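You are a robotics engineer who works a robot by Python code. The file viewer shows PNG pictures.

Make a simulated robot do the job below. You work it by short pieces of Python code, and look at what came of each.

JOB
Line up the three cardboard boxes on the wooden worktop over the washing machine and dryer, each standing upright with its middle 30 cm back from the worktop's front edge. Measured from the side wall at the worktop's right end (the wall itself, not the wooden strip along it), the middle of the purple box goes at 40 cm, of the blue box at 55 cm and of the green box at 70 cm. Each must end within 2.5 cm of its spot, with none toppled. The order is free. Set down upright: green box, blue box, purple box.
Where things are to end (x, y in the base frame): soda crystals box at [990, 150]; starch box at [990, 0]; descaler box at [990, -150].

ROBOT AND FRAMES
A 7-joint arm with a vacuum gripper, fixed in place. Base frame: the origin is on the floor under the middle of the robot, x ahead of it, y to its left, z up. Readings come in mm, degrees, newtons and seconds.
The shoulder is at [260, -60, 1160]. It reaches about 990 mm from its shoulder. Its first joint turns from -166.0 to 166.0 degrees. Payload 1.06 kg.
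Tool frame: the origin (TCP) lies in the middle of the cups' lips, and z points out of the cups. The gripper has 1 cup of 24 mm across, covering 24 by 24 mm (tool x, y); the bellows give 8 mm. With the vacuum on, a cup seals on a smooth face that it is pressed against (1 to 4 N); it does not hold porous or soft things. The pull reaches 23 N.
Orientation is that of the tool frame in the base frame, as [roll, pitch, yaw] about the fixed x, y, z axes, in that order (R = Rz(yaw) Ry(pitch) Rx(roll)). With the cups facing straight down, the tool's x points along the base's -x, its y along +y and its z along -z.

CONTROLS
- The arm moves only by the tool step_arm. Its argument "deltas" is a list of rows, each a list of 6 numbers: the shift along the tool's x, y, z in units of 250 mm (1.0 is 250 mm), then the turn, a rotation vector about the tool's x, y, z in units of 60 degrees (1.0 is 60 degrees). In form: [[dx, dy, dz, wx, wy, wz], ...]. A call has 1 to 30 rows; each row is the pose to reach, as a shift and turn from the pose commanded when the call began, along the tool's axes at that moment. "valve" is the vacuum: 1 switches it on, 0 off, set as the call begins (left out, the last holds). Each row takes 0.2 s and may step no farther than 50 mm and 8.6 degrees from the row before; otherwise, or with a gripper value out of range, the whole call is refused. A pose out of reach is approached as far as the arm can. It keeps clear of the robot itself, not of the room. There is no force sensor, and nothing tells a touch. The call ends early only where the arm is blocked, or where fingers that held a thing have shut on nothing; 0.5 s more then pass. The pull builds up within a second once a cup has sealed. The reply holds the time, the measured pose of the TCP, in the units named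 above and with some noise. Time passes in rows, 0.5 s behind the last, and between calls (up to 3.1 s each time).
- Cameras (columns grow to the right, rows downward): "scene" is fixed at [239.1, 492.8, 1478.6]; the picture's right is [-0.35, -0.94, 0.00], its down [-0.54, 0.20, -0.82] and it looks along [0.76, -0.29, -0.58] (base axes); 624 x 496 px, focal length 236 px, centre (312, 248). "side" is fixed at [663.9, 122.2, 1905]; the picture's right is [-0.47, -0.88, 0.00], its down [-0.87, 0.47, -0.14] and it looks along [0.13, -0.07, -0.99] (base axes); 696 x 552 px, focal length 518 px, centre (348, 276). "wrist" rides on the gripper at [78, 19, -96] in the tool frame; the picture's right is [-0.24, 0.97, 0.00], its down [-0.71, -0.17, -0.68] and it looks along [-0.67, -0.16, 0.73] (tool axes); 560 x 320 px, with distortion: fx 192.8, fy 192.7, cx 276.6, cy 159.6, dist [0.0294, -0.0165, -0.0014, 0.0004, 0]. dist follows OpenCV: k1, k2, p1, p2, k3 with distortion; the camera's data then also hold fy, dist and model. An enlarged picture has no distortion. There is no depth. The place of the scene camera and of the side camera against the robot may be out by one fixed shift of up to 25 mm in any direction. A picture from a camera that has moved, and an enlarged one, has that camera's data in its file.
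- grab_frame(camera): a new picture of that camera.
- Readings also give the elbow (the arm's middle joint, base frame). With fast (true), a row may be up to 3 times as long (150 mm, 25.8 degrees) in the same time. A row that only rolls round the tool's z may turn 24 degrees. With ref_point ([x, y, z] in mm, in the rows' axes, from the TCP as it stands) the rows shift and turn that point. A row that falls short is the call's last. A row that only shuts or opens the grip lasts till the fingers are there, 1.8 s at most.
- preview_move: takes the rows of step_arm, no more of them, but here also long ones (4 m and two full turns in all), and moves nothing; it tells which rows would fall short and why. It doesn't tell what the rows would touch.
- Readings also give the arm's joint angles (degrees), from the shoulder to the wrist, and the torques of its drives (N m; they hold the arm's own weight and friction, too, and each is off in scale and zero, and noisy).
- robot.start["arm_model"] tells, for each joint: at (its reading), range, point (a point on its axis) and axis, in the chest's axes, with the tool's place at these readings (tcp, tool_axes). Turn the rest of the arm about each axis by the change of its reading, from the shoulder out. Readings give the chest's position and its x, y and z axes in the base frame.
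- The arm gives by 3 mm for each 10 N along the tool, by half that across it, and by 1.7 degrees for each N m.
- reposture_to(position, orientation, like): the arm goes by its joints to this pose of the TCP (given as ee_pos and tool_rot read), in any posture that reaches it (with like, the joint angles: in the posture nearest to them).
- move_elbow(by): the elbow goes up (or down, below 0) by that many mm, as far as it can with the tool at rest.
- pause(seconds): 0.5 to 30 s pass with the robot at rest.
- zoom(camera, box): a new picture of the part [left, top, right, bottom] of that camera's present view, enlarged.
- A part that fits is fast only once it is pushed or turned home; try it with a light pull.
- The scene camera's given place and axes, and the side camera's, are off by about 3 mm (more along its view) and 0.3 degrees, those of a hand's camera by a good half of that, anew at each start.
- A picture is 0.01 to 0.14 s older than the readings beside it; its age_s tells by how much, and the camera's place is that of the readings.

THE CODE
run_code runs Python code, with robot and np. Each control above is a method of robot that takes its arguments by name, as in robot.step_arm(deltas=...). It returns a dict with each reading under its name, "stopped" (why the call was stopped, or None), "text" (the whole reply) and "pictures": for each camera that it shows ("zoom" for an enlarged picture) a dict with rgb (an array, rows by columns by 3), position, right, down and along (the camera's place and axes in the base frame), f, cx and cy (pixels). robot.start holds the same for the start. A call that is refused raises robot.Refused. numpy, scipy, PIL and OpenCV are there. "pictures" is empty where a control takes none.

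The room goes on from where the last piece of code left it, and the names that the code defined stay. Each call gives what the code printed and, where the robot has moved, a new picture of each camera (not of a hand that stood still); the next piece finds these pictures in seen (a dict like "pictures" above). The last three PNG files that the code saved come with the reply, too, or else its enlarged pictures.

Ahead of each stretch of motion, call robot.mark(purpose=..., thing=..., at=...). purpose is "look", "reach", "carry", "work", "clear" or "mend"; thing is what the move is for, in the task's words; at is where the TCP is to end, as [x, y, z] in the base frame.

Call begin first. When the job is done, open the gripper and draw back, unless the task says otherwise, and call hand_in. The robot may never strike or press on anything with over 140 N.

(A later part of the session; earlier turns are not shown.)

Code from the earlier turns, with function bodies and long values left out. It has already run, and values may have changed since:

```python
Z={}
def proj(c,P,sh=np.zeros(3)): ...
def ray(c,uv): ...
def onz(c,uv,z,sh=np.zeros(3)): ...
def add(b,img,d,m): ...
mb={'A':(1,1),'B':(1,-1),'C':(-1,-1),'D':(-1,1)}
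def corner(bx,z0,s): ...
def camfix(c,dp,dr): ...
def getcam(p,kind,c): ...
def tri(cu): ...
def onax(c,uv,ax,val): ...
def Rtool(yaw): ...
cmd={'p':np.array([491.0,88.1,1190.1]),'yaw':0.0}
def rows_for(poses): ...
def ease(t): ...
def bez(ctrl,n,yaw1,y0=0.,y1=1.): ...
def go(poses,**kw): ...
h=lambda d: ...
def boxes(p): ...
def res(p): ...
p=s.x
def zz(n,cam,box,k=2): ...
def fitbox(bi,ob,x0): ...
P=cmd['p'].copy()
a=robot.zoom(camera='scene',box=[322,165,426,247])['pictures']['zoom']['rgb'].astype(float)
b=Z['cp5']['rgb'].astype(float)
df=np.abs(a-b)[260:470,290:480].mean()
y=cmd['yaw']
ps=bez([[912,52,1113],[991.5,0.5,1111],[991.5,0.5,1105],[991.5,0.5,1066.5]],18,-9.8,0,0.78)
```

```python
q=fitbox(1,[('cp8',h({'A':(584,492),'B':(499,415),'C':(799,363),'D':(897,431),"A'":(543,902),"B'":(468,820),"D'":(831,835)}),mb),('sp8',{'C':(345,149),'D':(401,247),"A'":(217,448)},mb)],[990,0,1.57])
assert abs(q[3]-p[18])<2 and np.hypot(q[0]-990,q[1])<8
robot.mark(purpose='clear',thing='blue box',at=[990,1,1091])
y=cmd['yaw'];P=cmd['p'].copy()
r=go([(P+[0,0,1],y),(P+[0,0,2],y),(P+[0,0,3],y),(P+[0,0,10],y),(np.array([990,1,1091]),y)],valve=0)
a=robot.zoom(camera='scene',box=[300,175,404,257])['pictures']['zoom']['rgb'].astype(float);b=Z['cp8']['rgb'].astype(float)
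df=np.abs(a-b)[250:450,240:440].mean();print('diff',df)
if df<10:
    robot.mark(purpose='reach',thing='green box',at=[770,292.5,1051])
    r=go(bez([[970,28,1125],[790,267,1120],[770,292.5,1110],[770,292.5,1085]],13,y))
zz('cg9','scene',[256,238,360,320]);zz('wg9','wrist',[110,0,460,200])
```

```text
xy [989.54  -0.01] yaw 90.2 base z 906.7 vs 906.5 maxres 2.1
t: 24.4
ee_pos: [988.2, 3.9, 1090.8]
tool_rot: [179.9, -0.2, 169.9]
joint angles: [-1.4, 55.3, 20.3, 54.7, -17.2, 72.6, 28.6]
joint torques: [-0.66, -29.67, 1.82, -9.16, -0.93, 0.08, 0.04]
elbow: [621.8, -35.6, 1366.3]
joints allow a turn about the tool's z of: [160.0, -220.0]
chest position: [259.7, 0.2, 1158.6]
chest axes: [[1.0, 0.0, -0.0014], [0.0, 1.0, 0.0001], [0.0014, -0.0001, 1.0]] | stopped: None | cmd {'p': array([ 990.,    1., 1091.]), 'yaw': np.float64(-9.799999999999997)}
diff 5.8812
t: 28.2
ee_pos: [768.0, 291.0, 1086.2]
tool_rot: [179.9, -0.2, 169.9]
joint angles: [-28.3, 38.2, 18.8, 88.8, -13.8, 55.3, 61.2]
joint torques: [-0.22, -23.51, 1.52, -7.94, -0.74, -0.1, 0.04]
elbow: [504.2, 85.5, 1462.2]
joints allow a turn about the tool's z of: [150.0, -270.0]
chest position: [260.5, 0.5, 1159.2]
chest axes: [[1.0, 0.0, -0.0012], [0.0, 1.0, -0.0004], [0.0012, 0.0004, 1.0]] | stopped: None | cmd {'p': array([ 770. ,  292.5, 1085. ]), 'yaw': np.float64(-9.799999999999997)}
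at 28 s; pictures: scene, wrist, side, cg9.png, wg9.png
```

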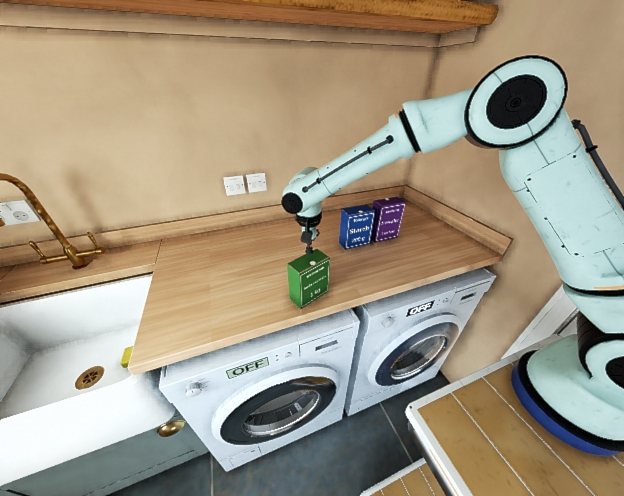

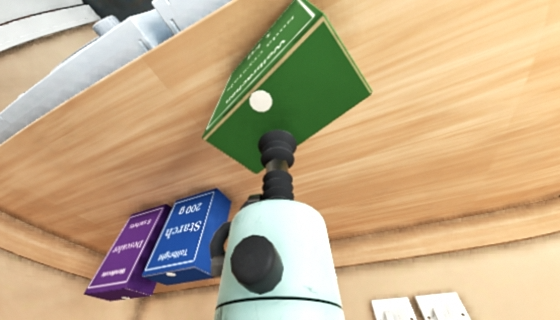

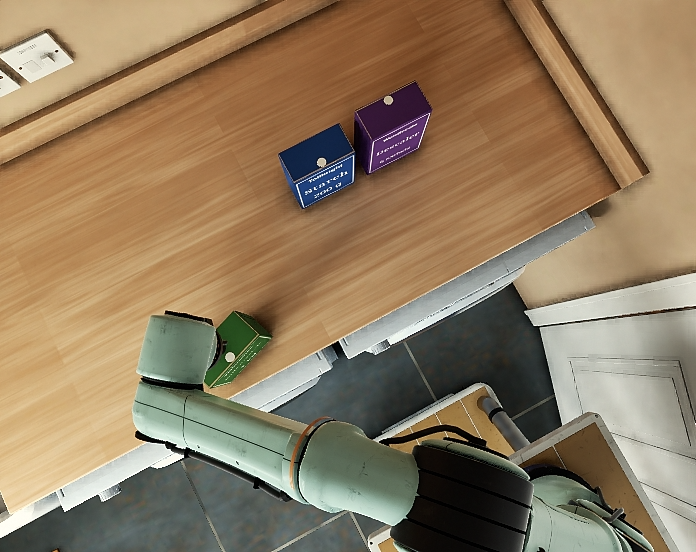

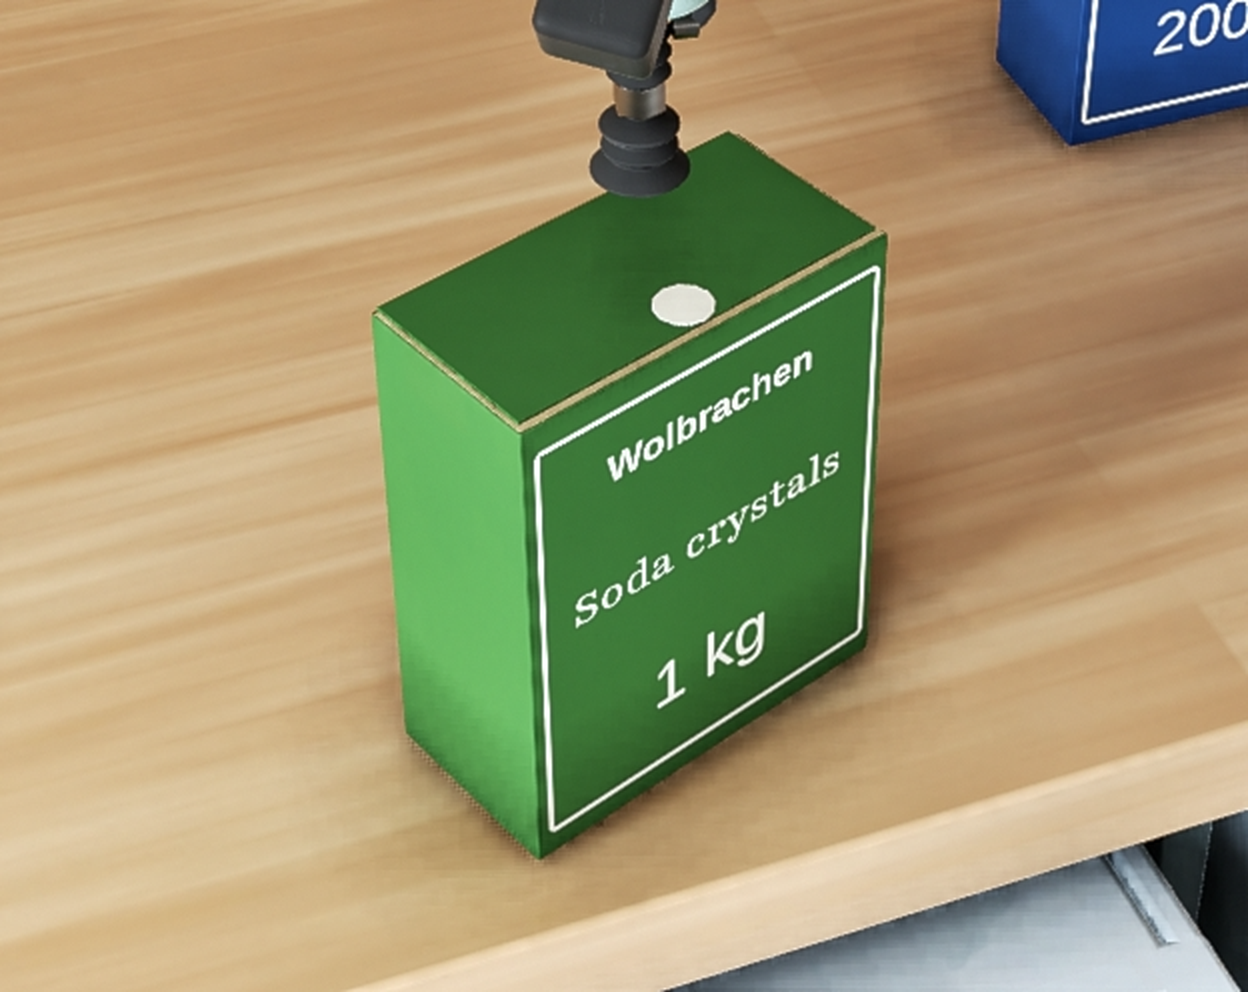

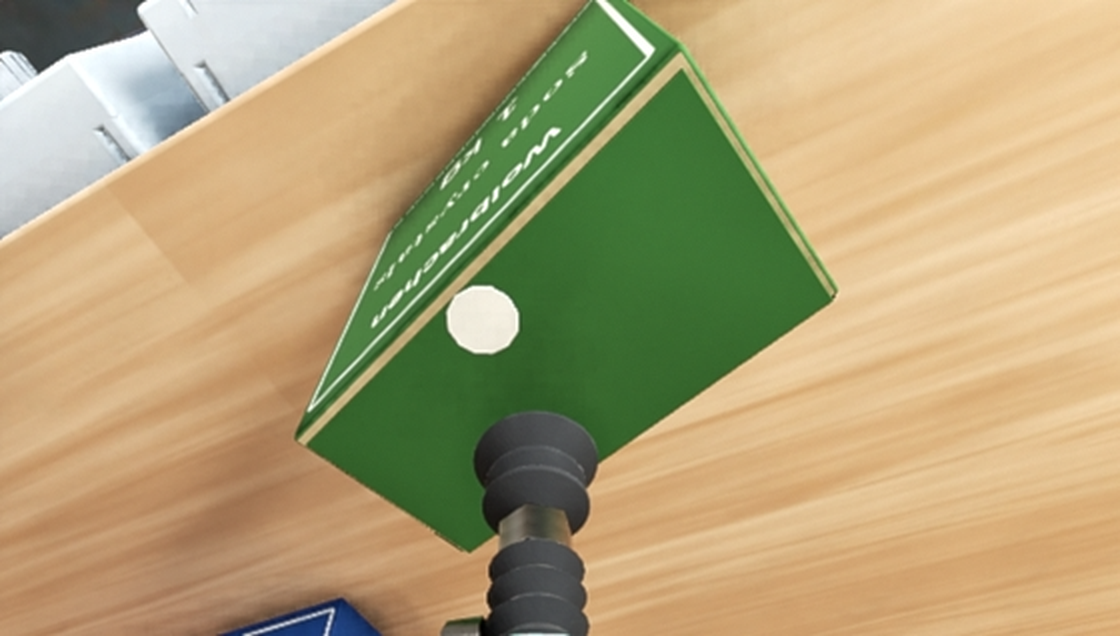

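```python
y=cmd['yaw']
robot.mark(purpose='reach',thing='green box',at=[770,292.5,1051])
ps=bez([[770,292.5,1051]],5,y)
r=go(ps+[ps[-1]]*3,valve=1)
robot.mark(purpose='carry',thing='green box',at=[991.5,150.3,1052])
r=go(bez([[770,292.5,1075],[775,290,1085]],6,y))
zz('cg10','scene',[256,232,360,314]);zz('wg10','wrist',[110,0,460,200])
```

```text
t: 29.9
ee_pos: [767.6, 290.4, 1053.7]
tool_rot: [179.9, -0.2, 170.4]
joint angles: [-28.9, 40.5, 17.9, 90.2, -14.5, 51.6, 61.3]
joint torques: [-0.04, -8.83, 0.28, 0.21, 0.6, 0.11, 0.04]
elbow: [514.3, 93.5, 1450.0]
joints allow a turn about the tool's z of: [150.0, -270.0]
chest position: [260.0, 0.1, 1159.3]
chest axes: [[1.0, 0.0, -0.0007], [0.0, 1.0, -0.0001], [0.0007, 0.0001, 1.0]] | stopped: None | cmd {'p': array([ 770. ,  292.5, 1051. ]), 'yaw': np.float64(-9.799999999999997)}
t: 31.5
ee_pos: [772.7, 289.7, 1087.4]
tool_rot: [179.9, -0.3, 170.4]
joint angles: [-28.1, 38.5, 18.5, 87.9, -13.6, 55.8, 60.2]
joint torques: [-0.48, -13.05, 0.9, -2.24, 0.23, -0.04, 0.04]
elbow: [505.4, 83.8, 1461.9]
joints allow a turn about the tool's z of: [150.0, -270.0]
chest position: [260.3, 0.2, 1159.3]
chest axes: [[1.0, 0.0, -0.0009], [0.0, 1.0, -0.0002], [0.0009, 0.0002, 1.0]] | stopped: None | cmd {'p': array([ 775.,  290., 1085.]), 'yaw': np.float64(-9.799999999999997)}
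at 32 s; pictures: scene, wrist, side, cg10.png, wg10.png
```

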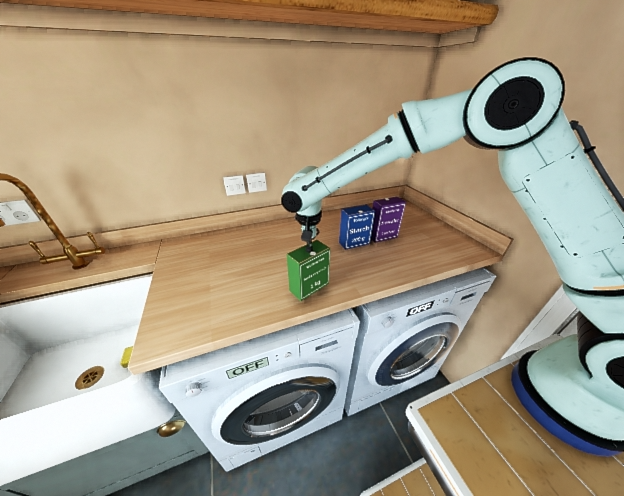

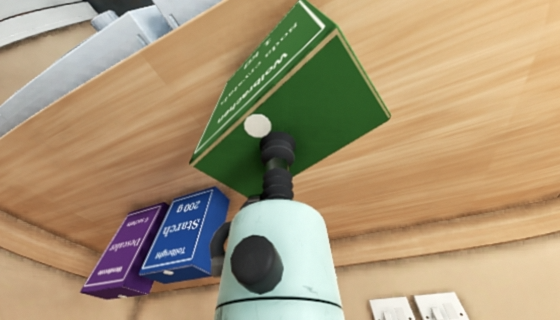

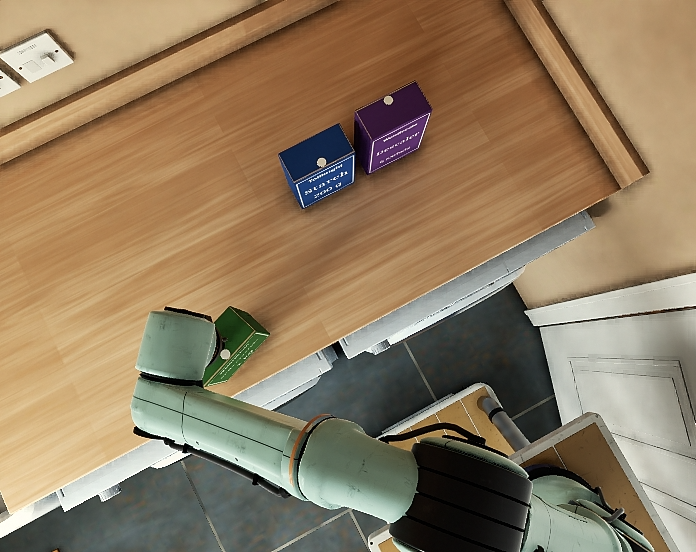

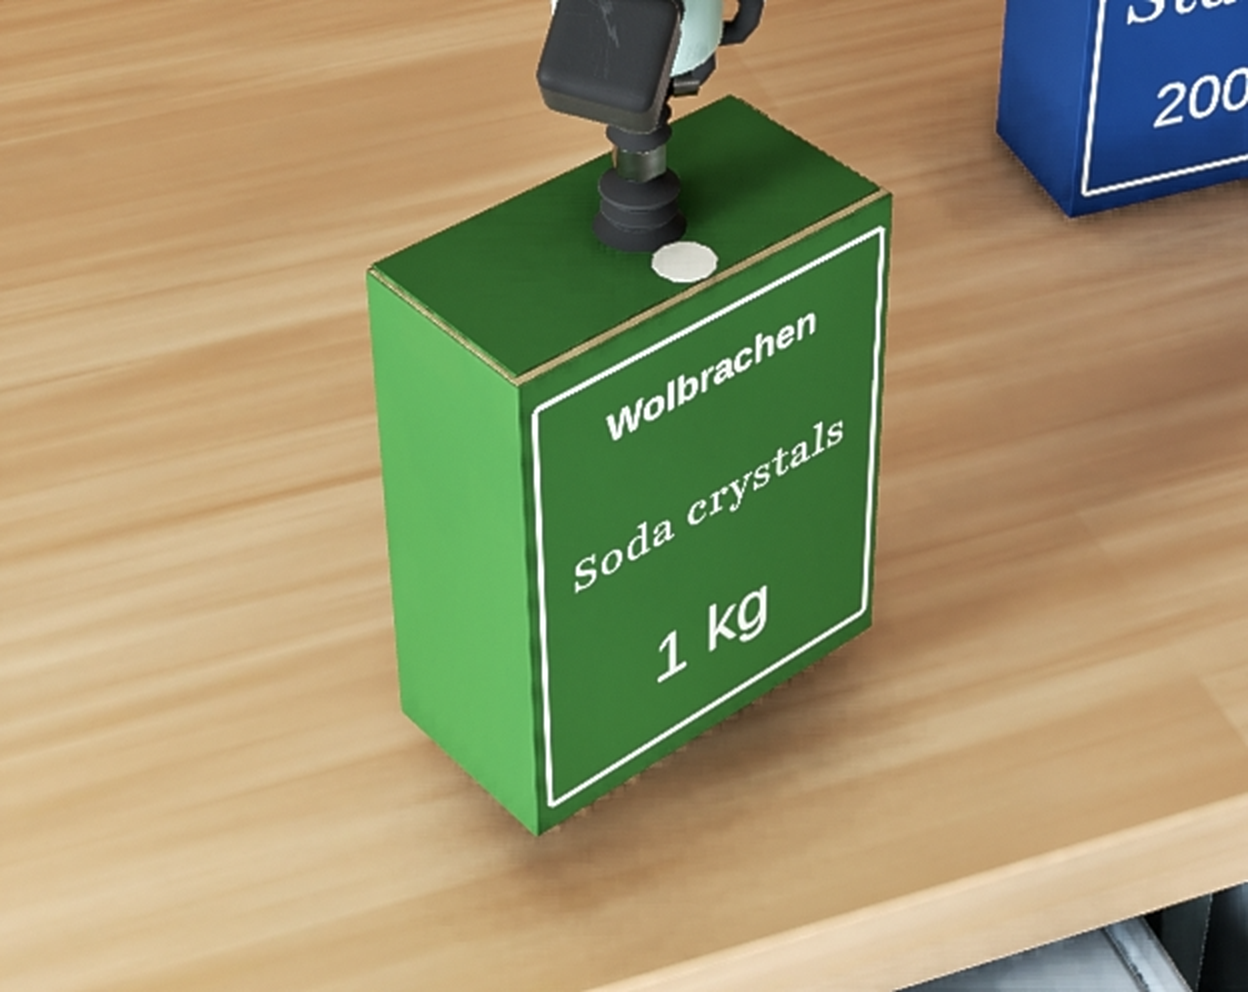

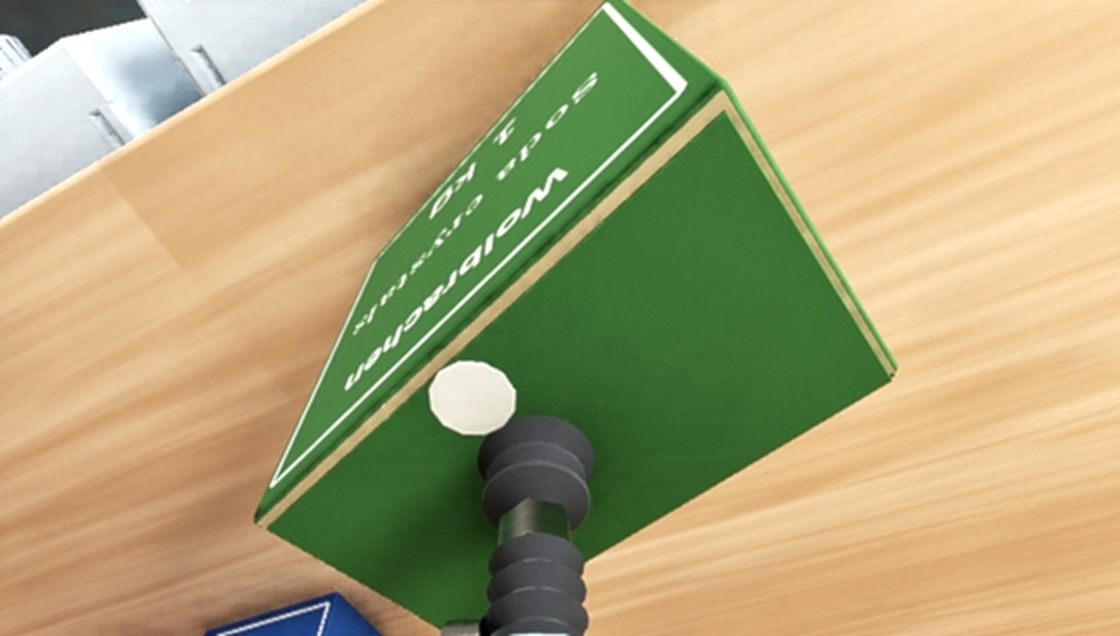

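```python
robot.mark(purpose='carry',thing='green box',at=[992,150.3,1052])
ps=bez([[895,215,1097],[992,150.3,1096],[992,150.3,1090],[992,150.3,1052]],19,-29.8,0,0.78)
r=go(ps)
zz('cp11','scene',[265,185,369,267]);zz('sp11','side',[180,110,380,270],1)
```

```text
t: 35.7
ee_pos: [991.4, 147.4, 1054.5]
tool_rot: [-180.0, -0.1, 150.5]
joint angles: [-15.4, 63.5, 16.3, 42.8, -15.0, 75.1, 56.3]
joint torques: [-1.05, -14.52, 1.47, -0.74, 0.65, -0.31, -0.01]
elbow: [629.7, 54.0, 1312.4]
joints allow a turn about the tool's z of: [120.0, -250.0]
chest position: [260.9, -1.3, 1160.6]
chest axes: [[1.0, -0.0001, -0.0009], [0.0001, 1.0, 0.0], [0.0009, 0.0, 1.0]] | stopped: None | cmd {'p': array([ 992. ,  150.3, 1052. ]), 'yaw': np.float64(-29.8)}
at 36 s; pictures: scene, wrist, side, cp11.png, sp11.png
```

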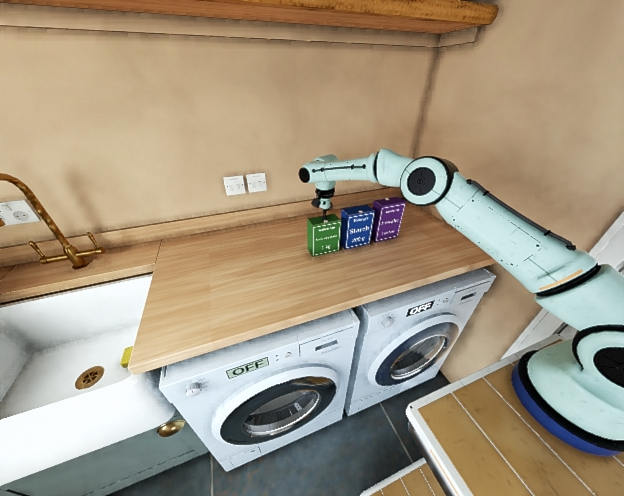

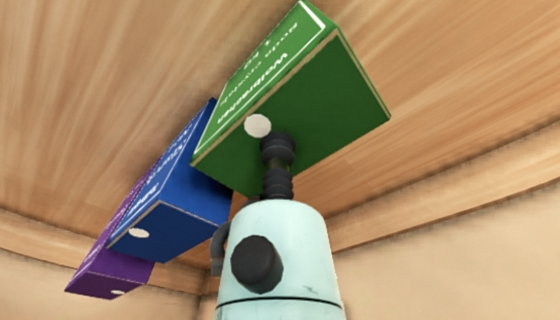

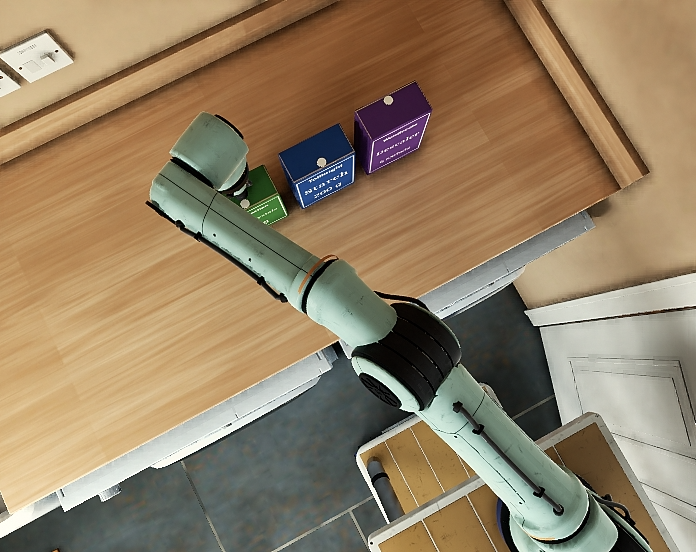

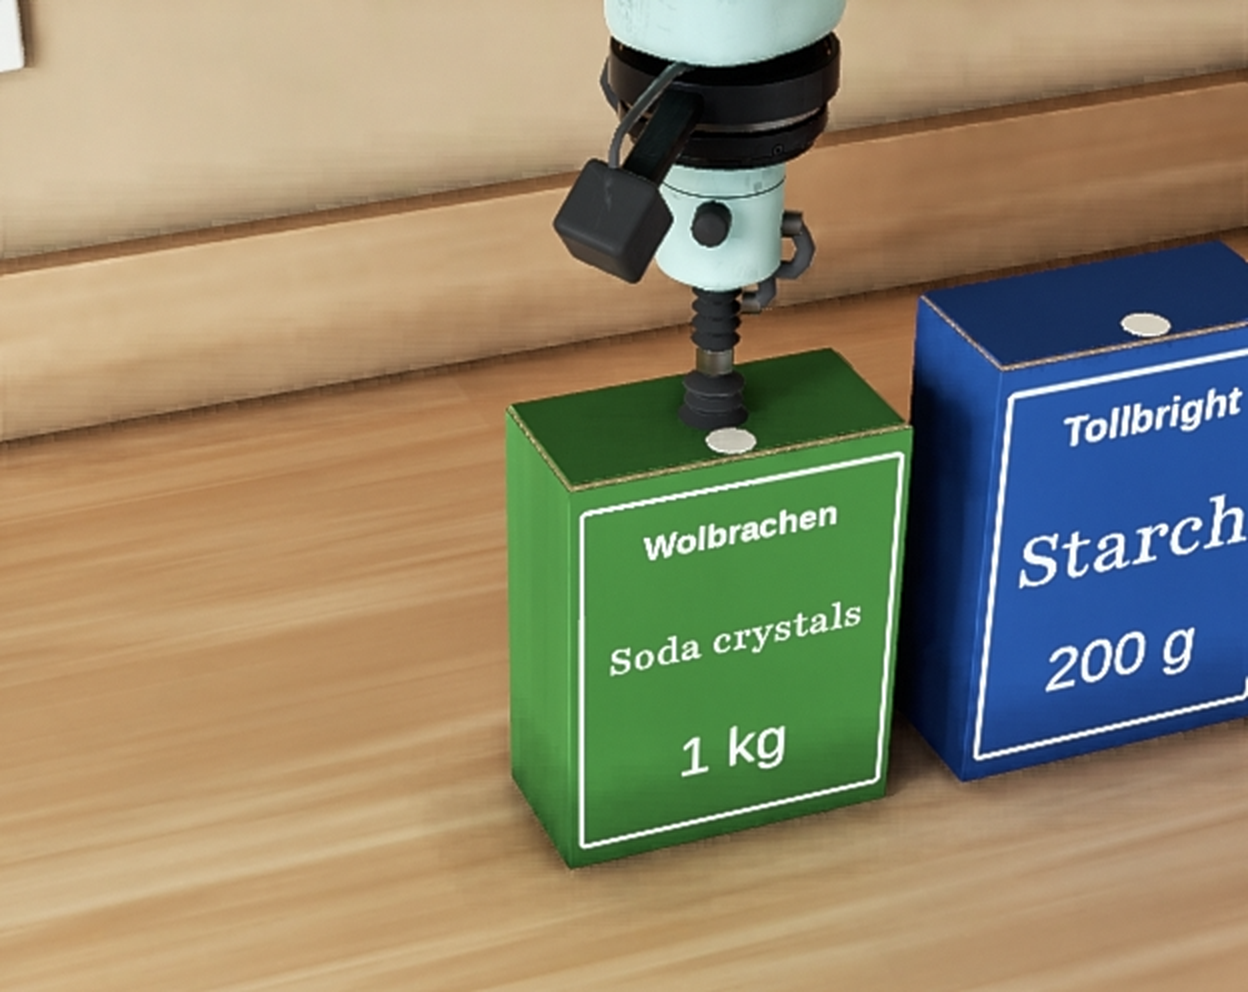

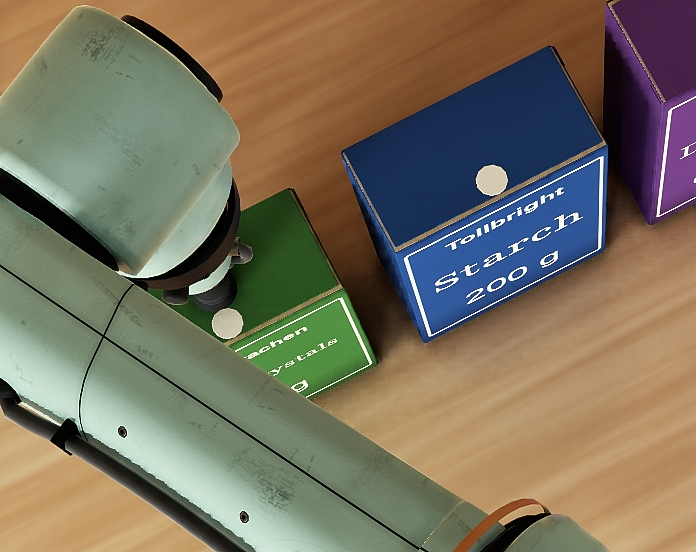

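```python
q=fitbox(0,[('cp11',h({'A':(570,492),'B':(506,406),'C':(832,347),'D':(913,425),"A'":(570,870),"B'":(511,776),"D'":(887,795)}),mb),('sp11',{'C':(292,187),'D':(343,286),"D'":(378,365)},mb)],[990,150,1.57])
assert abs(q[3]-p[18])<2 and np.hypot(q[0]-990,q[1]-150)<8
robot.mark(purpose='clear',thing='green box',at=[800,125,1180])
y=cmd['yaw'];P=cmd['p'].copy()
r=go([(P+[0,0,1],y),(P+[0,0,2],y),(P+[0,0,3],y),(P+[0,0,10],y),(np.array([990.5,150.3,1076]),y)],valve=0)
a=robot.zoom(camera='scene',box=[265,185,369,267])['pictures']['zoom']['rgb'].astype(float);b=Z['cp11']['rgb'].astype(float)
df=np.abs(a-b)[250:430,260:450].mean();print('diff',df)
if df<10:
    r=go(bez([[985,150,1140],[900,138,1175],[800,125,1180]],10,y))
zz('cf','scene',[295,175,420,275]);zz('sf','side',[195,70,445,268],2)
```

```text
xy [991.55 148.09] yaw 89.9 base z 906.6 vs 906.5 maxres 1.9
t: 37.6
ee_pos: [990.1, 148.1, 1076.9]
tool_rot: [-180.0, -0.1, 150.5]
joint angles: [-15.5, 62.1, 16.4, 42.2, -14.8, 77.1, 56.3]
joint torques: [-0.48, -30.59, 1.14, -9.27, -0.87, 0.1, 0.04]
elbow: [625.7, 51.6, 1321.3]
joints allow a turn about the tool's z of: [120.0, -250.0]
chest position: [261.4, -1.0, 1160.4]
chest axes: [[1.0, 0.0, -0.0014], [0.0, 1.0, -0.0002], [0.0014, 0.0002, 1.0]] | stopped: None | cmd {'p': array([ 990.5,  150.3, 1076. ]), 'yaw': np.float64(-29.8)}
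diff 3.069795321637427
t: 40.0
ee_pos: [798.5, 124.3, 1181.6]
tool_rot: [179.9, -0.1, 150.5]
joint angles: [-15.3, 26.1, 14.4, 92.0, -7.0, 62.7, 61.0]
joint torques: [0.03, -20.12, 0.96, -9.0, -0.72, 0.07, 0.01]
elbow: [467.3, 7.1, 1511.7]
joints allow a turn about the tool's z of: [150.0, -280.0]
chest position: [261.1, -1.1, 1160.5]
chest axes: [[1.0, 0.0, -0.0011], [0.0, 1.0, -0.0001], [0.0011, 0.0001, 1.0]] | stopped: None | cmd {'p': array([ 800.,  125., 1180.]), 'yaw': np.float64(-29.8)}
at 40 s; pictures: scene, wrist, side, cf.png, sf.png
```

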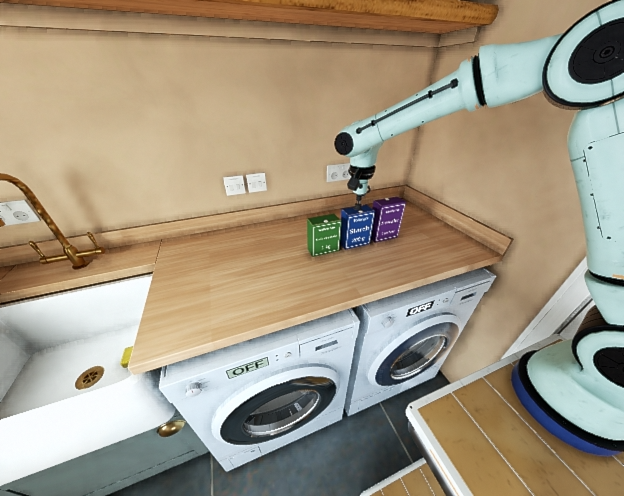

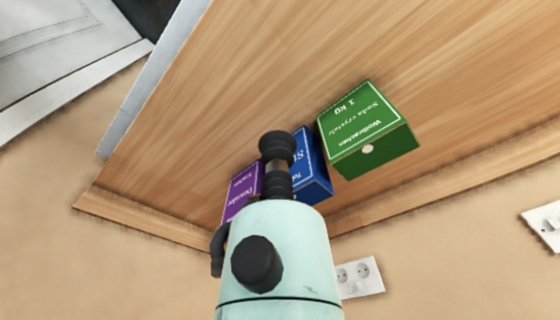

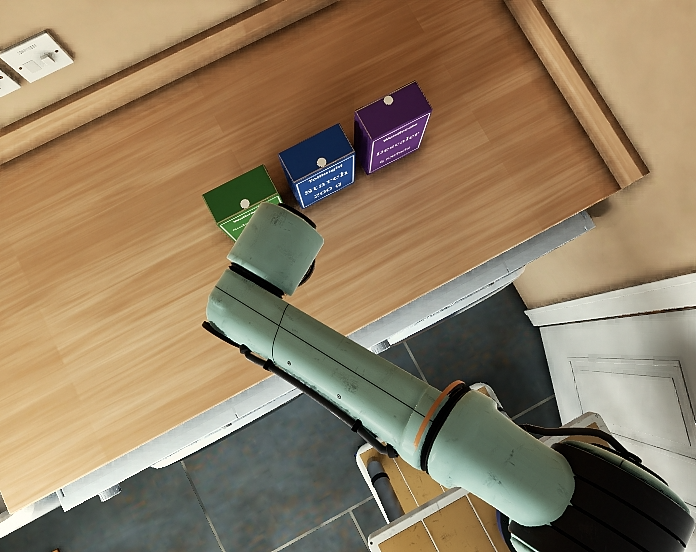

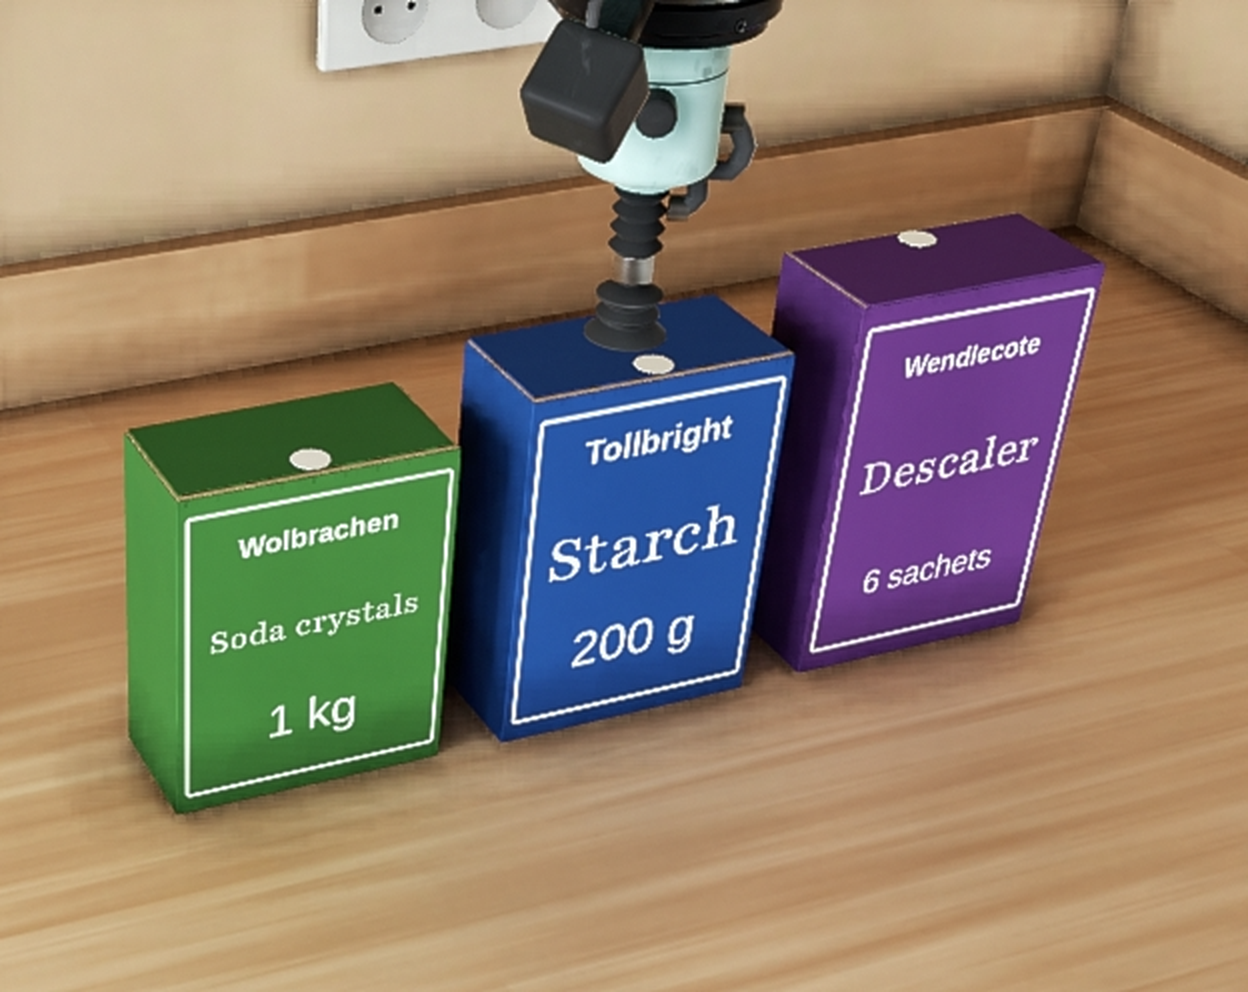

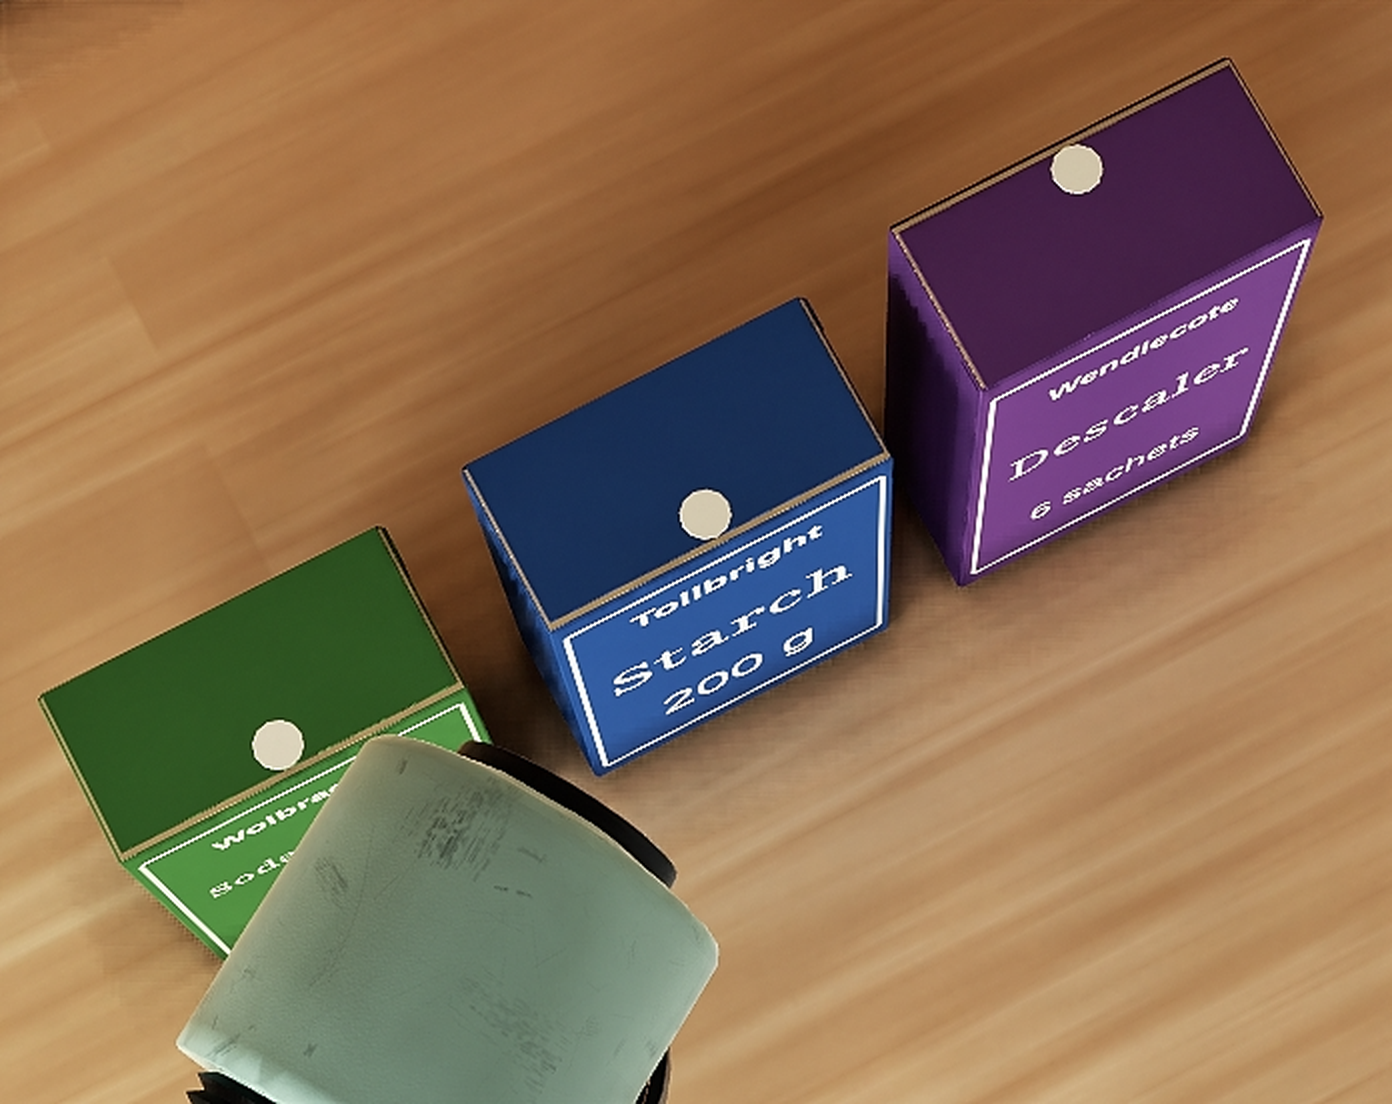

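```python
for n,bi,sd_,cd,y0 in [('green',0,{'A':(121,861),'B':(38,697),'C':(381,526),'D':(467,686)},{'A':(177,502),'B':(124,431),'C':(393,382),'D':(460,447),"A'":(177,815),"D'":(439,754)},150),
 ('blue',1,{'A':(552,631),'B':(462,468),'C':(803,296),'D':(893,457),"A'":(597,777)},{'A':(535,402),'B':(465,340),'C':(714,295),'D':(795,353),"A'":(502,742),"D'":(741,686)},0),
 ('purple',2,{'A':(984,392),'B':(889,227),'C':(1228,56),'D':(1324,217),"A'":(961,587)},{'A':(865,307),'B':(784,253),'C':(1019,213),'D':(1105,264),"A'":(799,672),"D'":(1021,621)},-150)]:
    q=fitbox(bi,[('sf',h(sd_),mb),('cf',h(cd),mb)],[990,y0,1.57]);print(n,'from edge',round(q[0]-695),'from wall',round(q[1]+545))
```

```text
xy [991.68 148.2 ] yaw 89.8 base z 906.7 vs 906.5 maxres 1.6
green from edge 297 from wall 693
xy [989.72  -0.27] yaw 90.0 base z 907.0 vs 906.5 maxres 1.5
blue from edge 295 from wall 545
xy [ 990.12 -149.82] yaw 89.9 base z 907.0 vs 906.5 maxres 1.4
purple from edge 295 from wall 395
at 40 s; pictures: none, as the robot has not moved
```

Request:
hand_in()

```text
Handed in.
```

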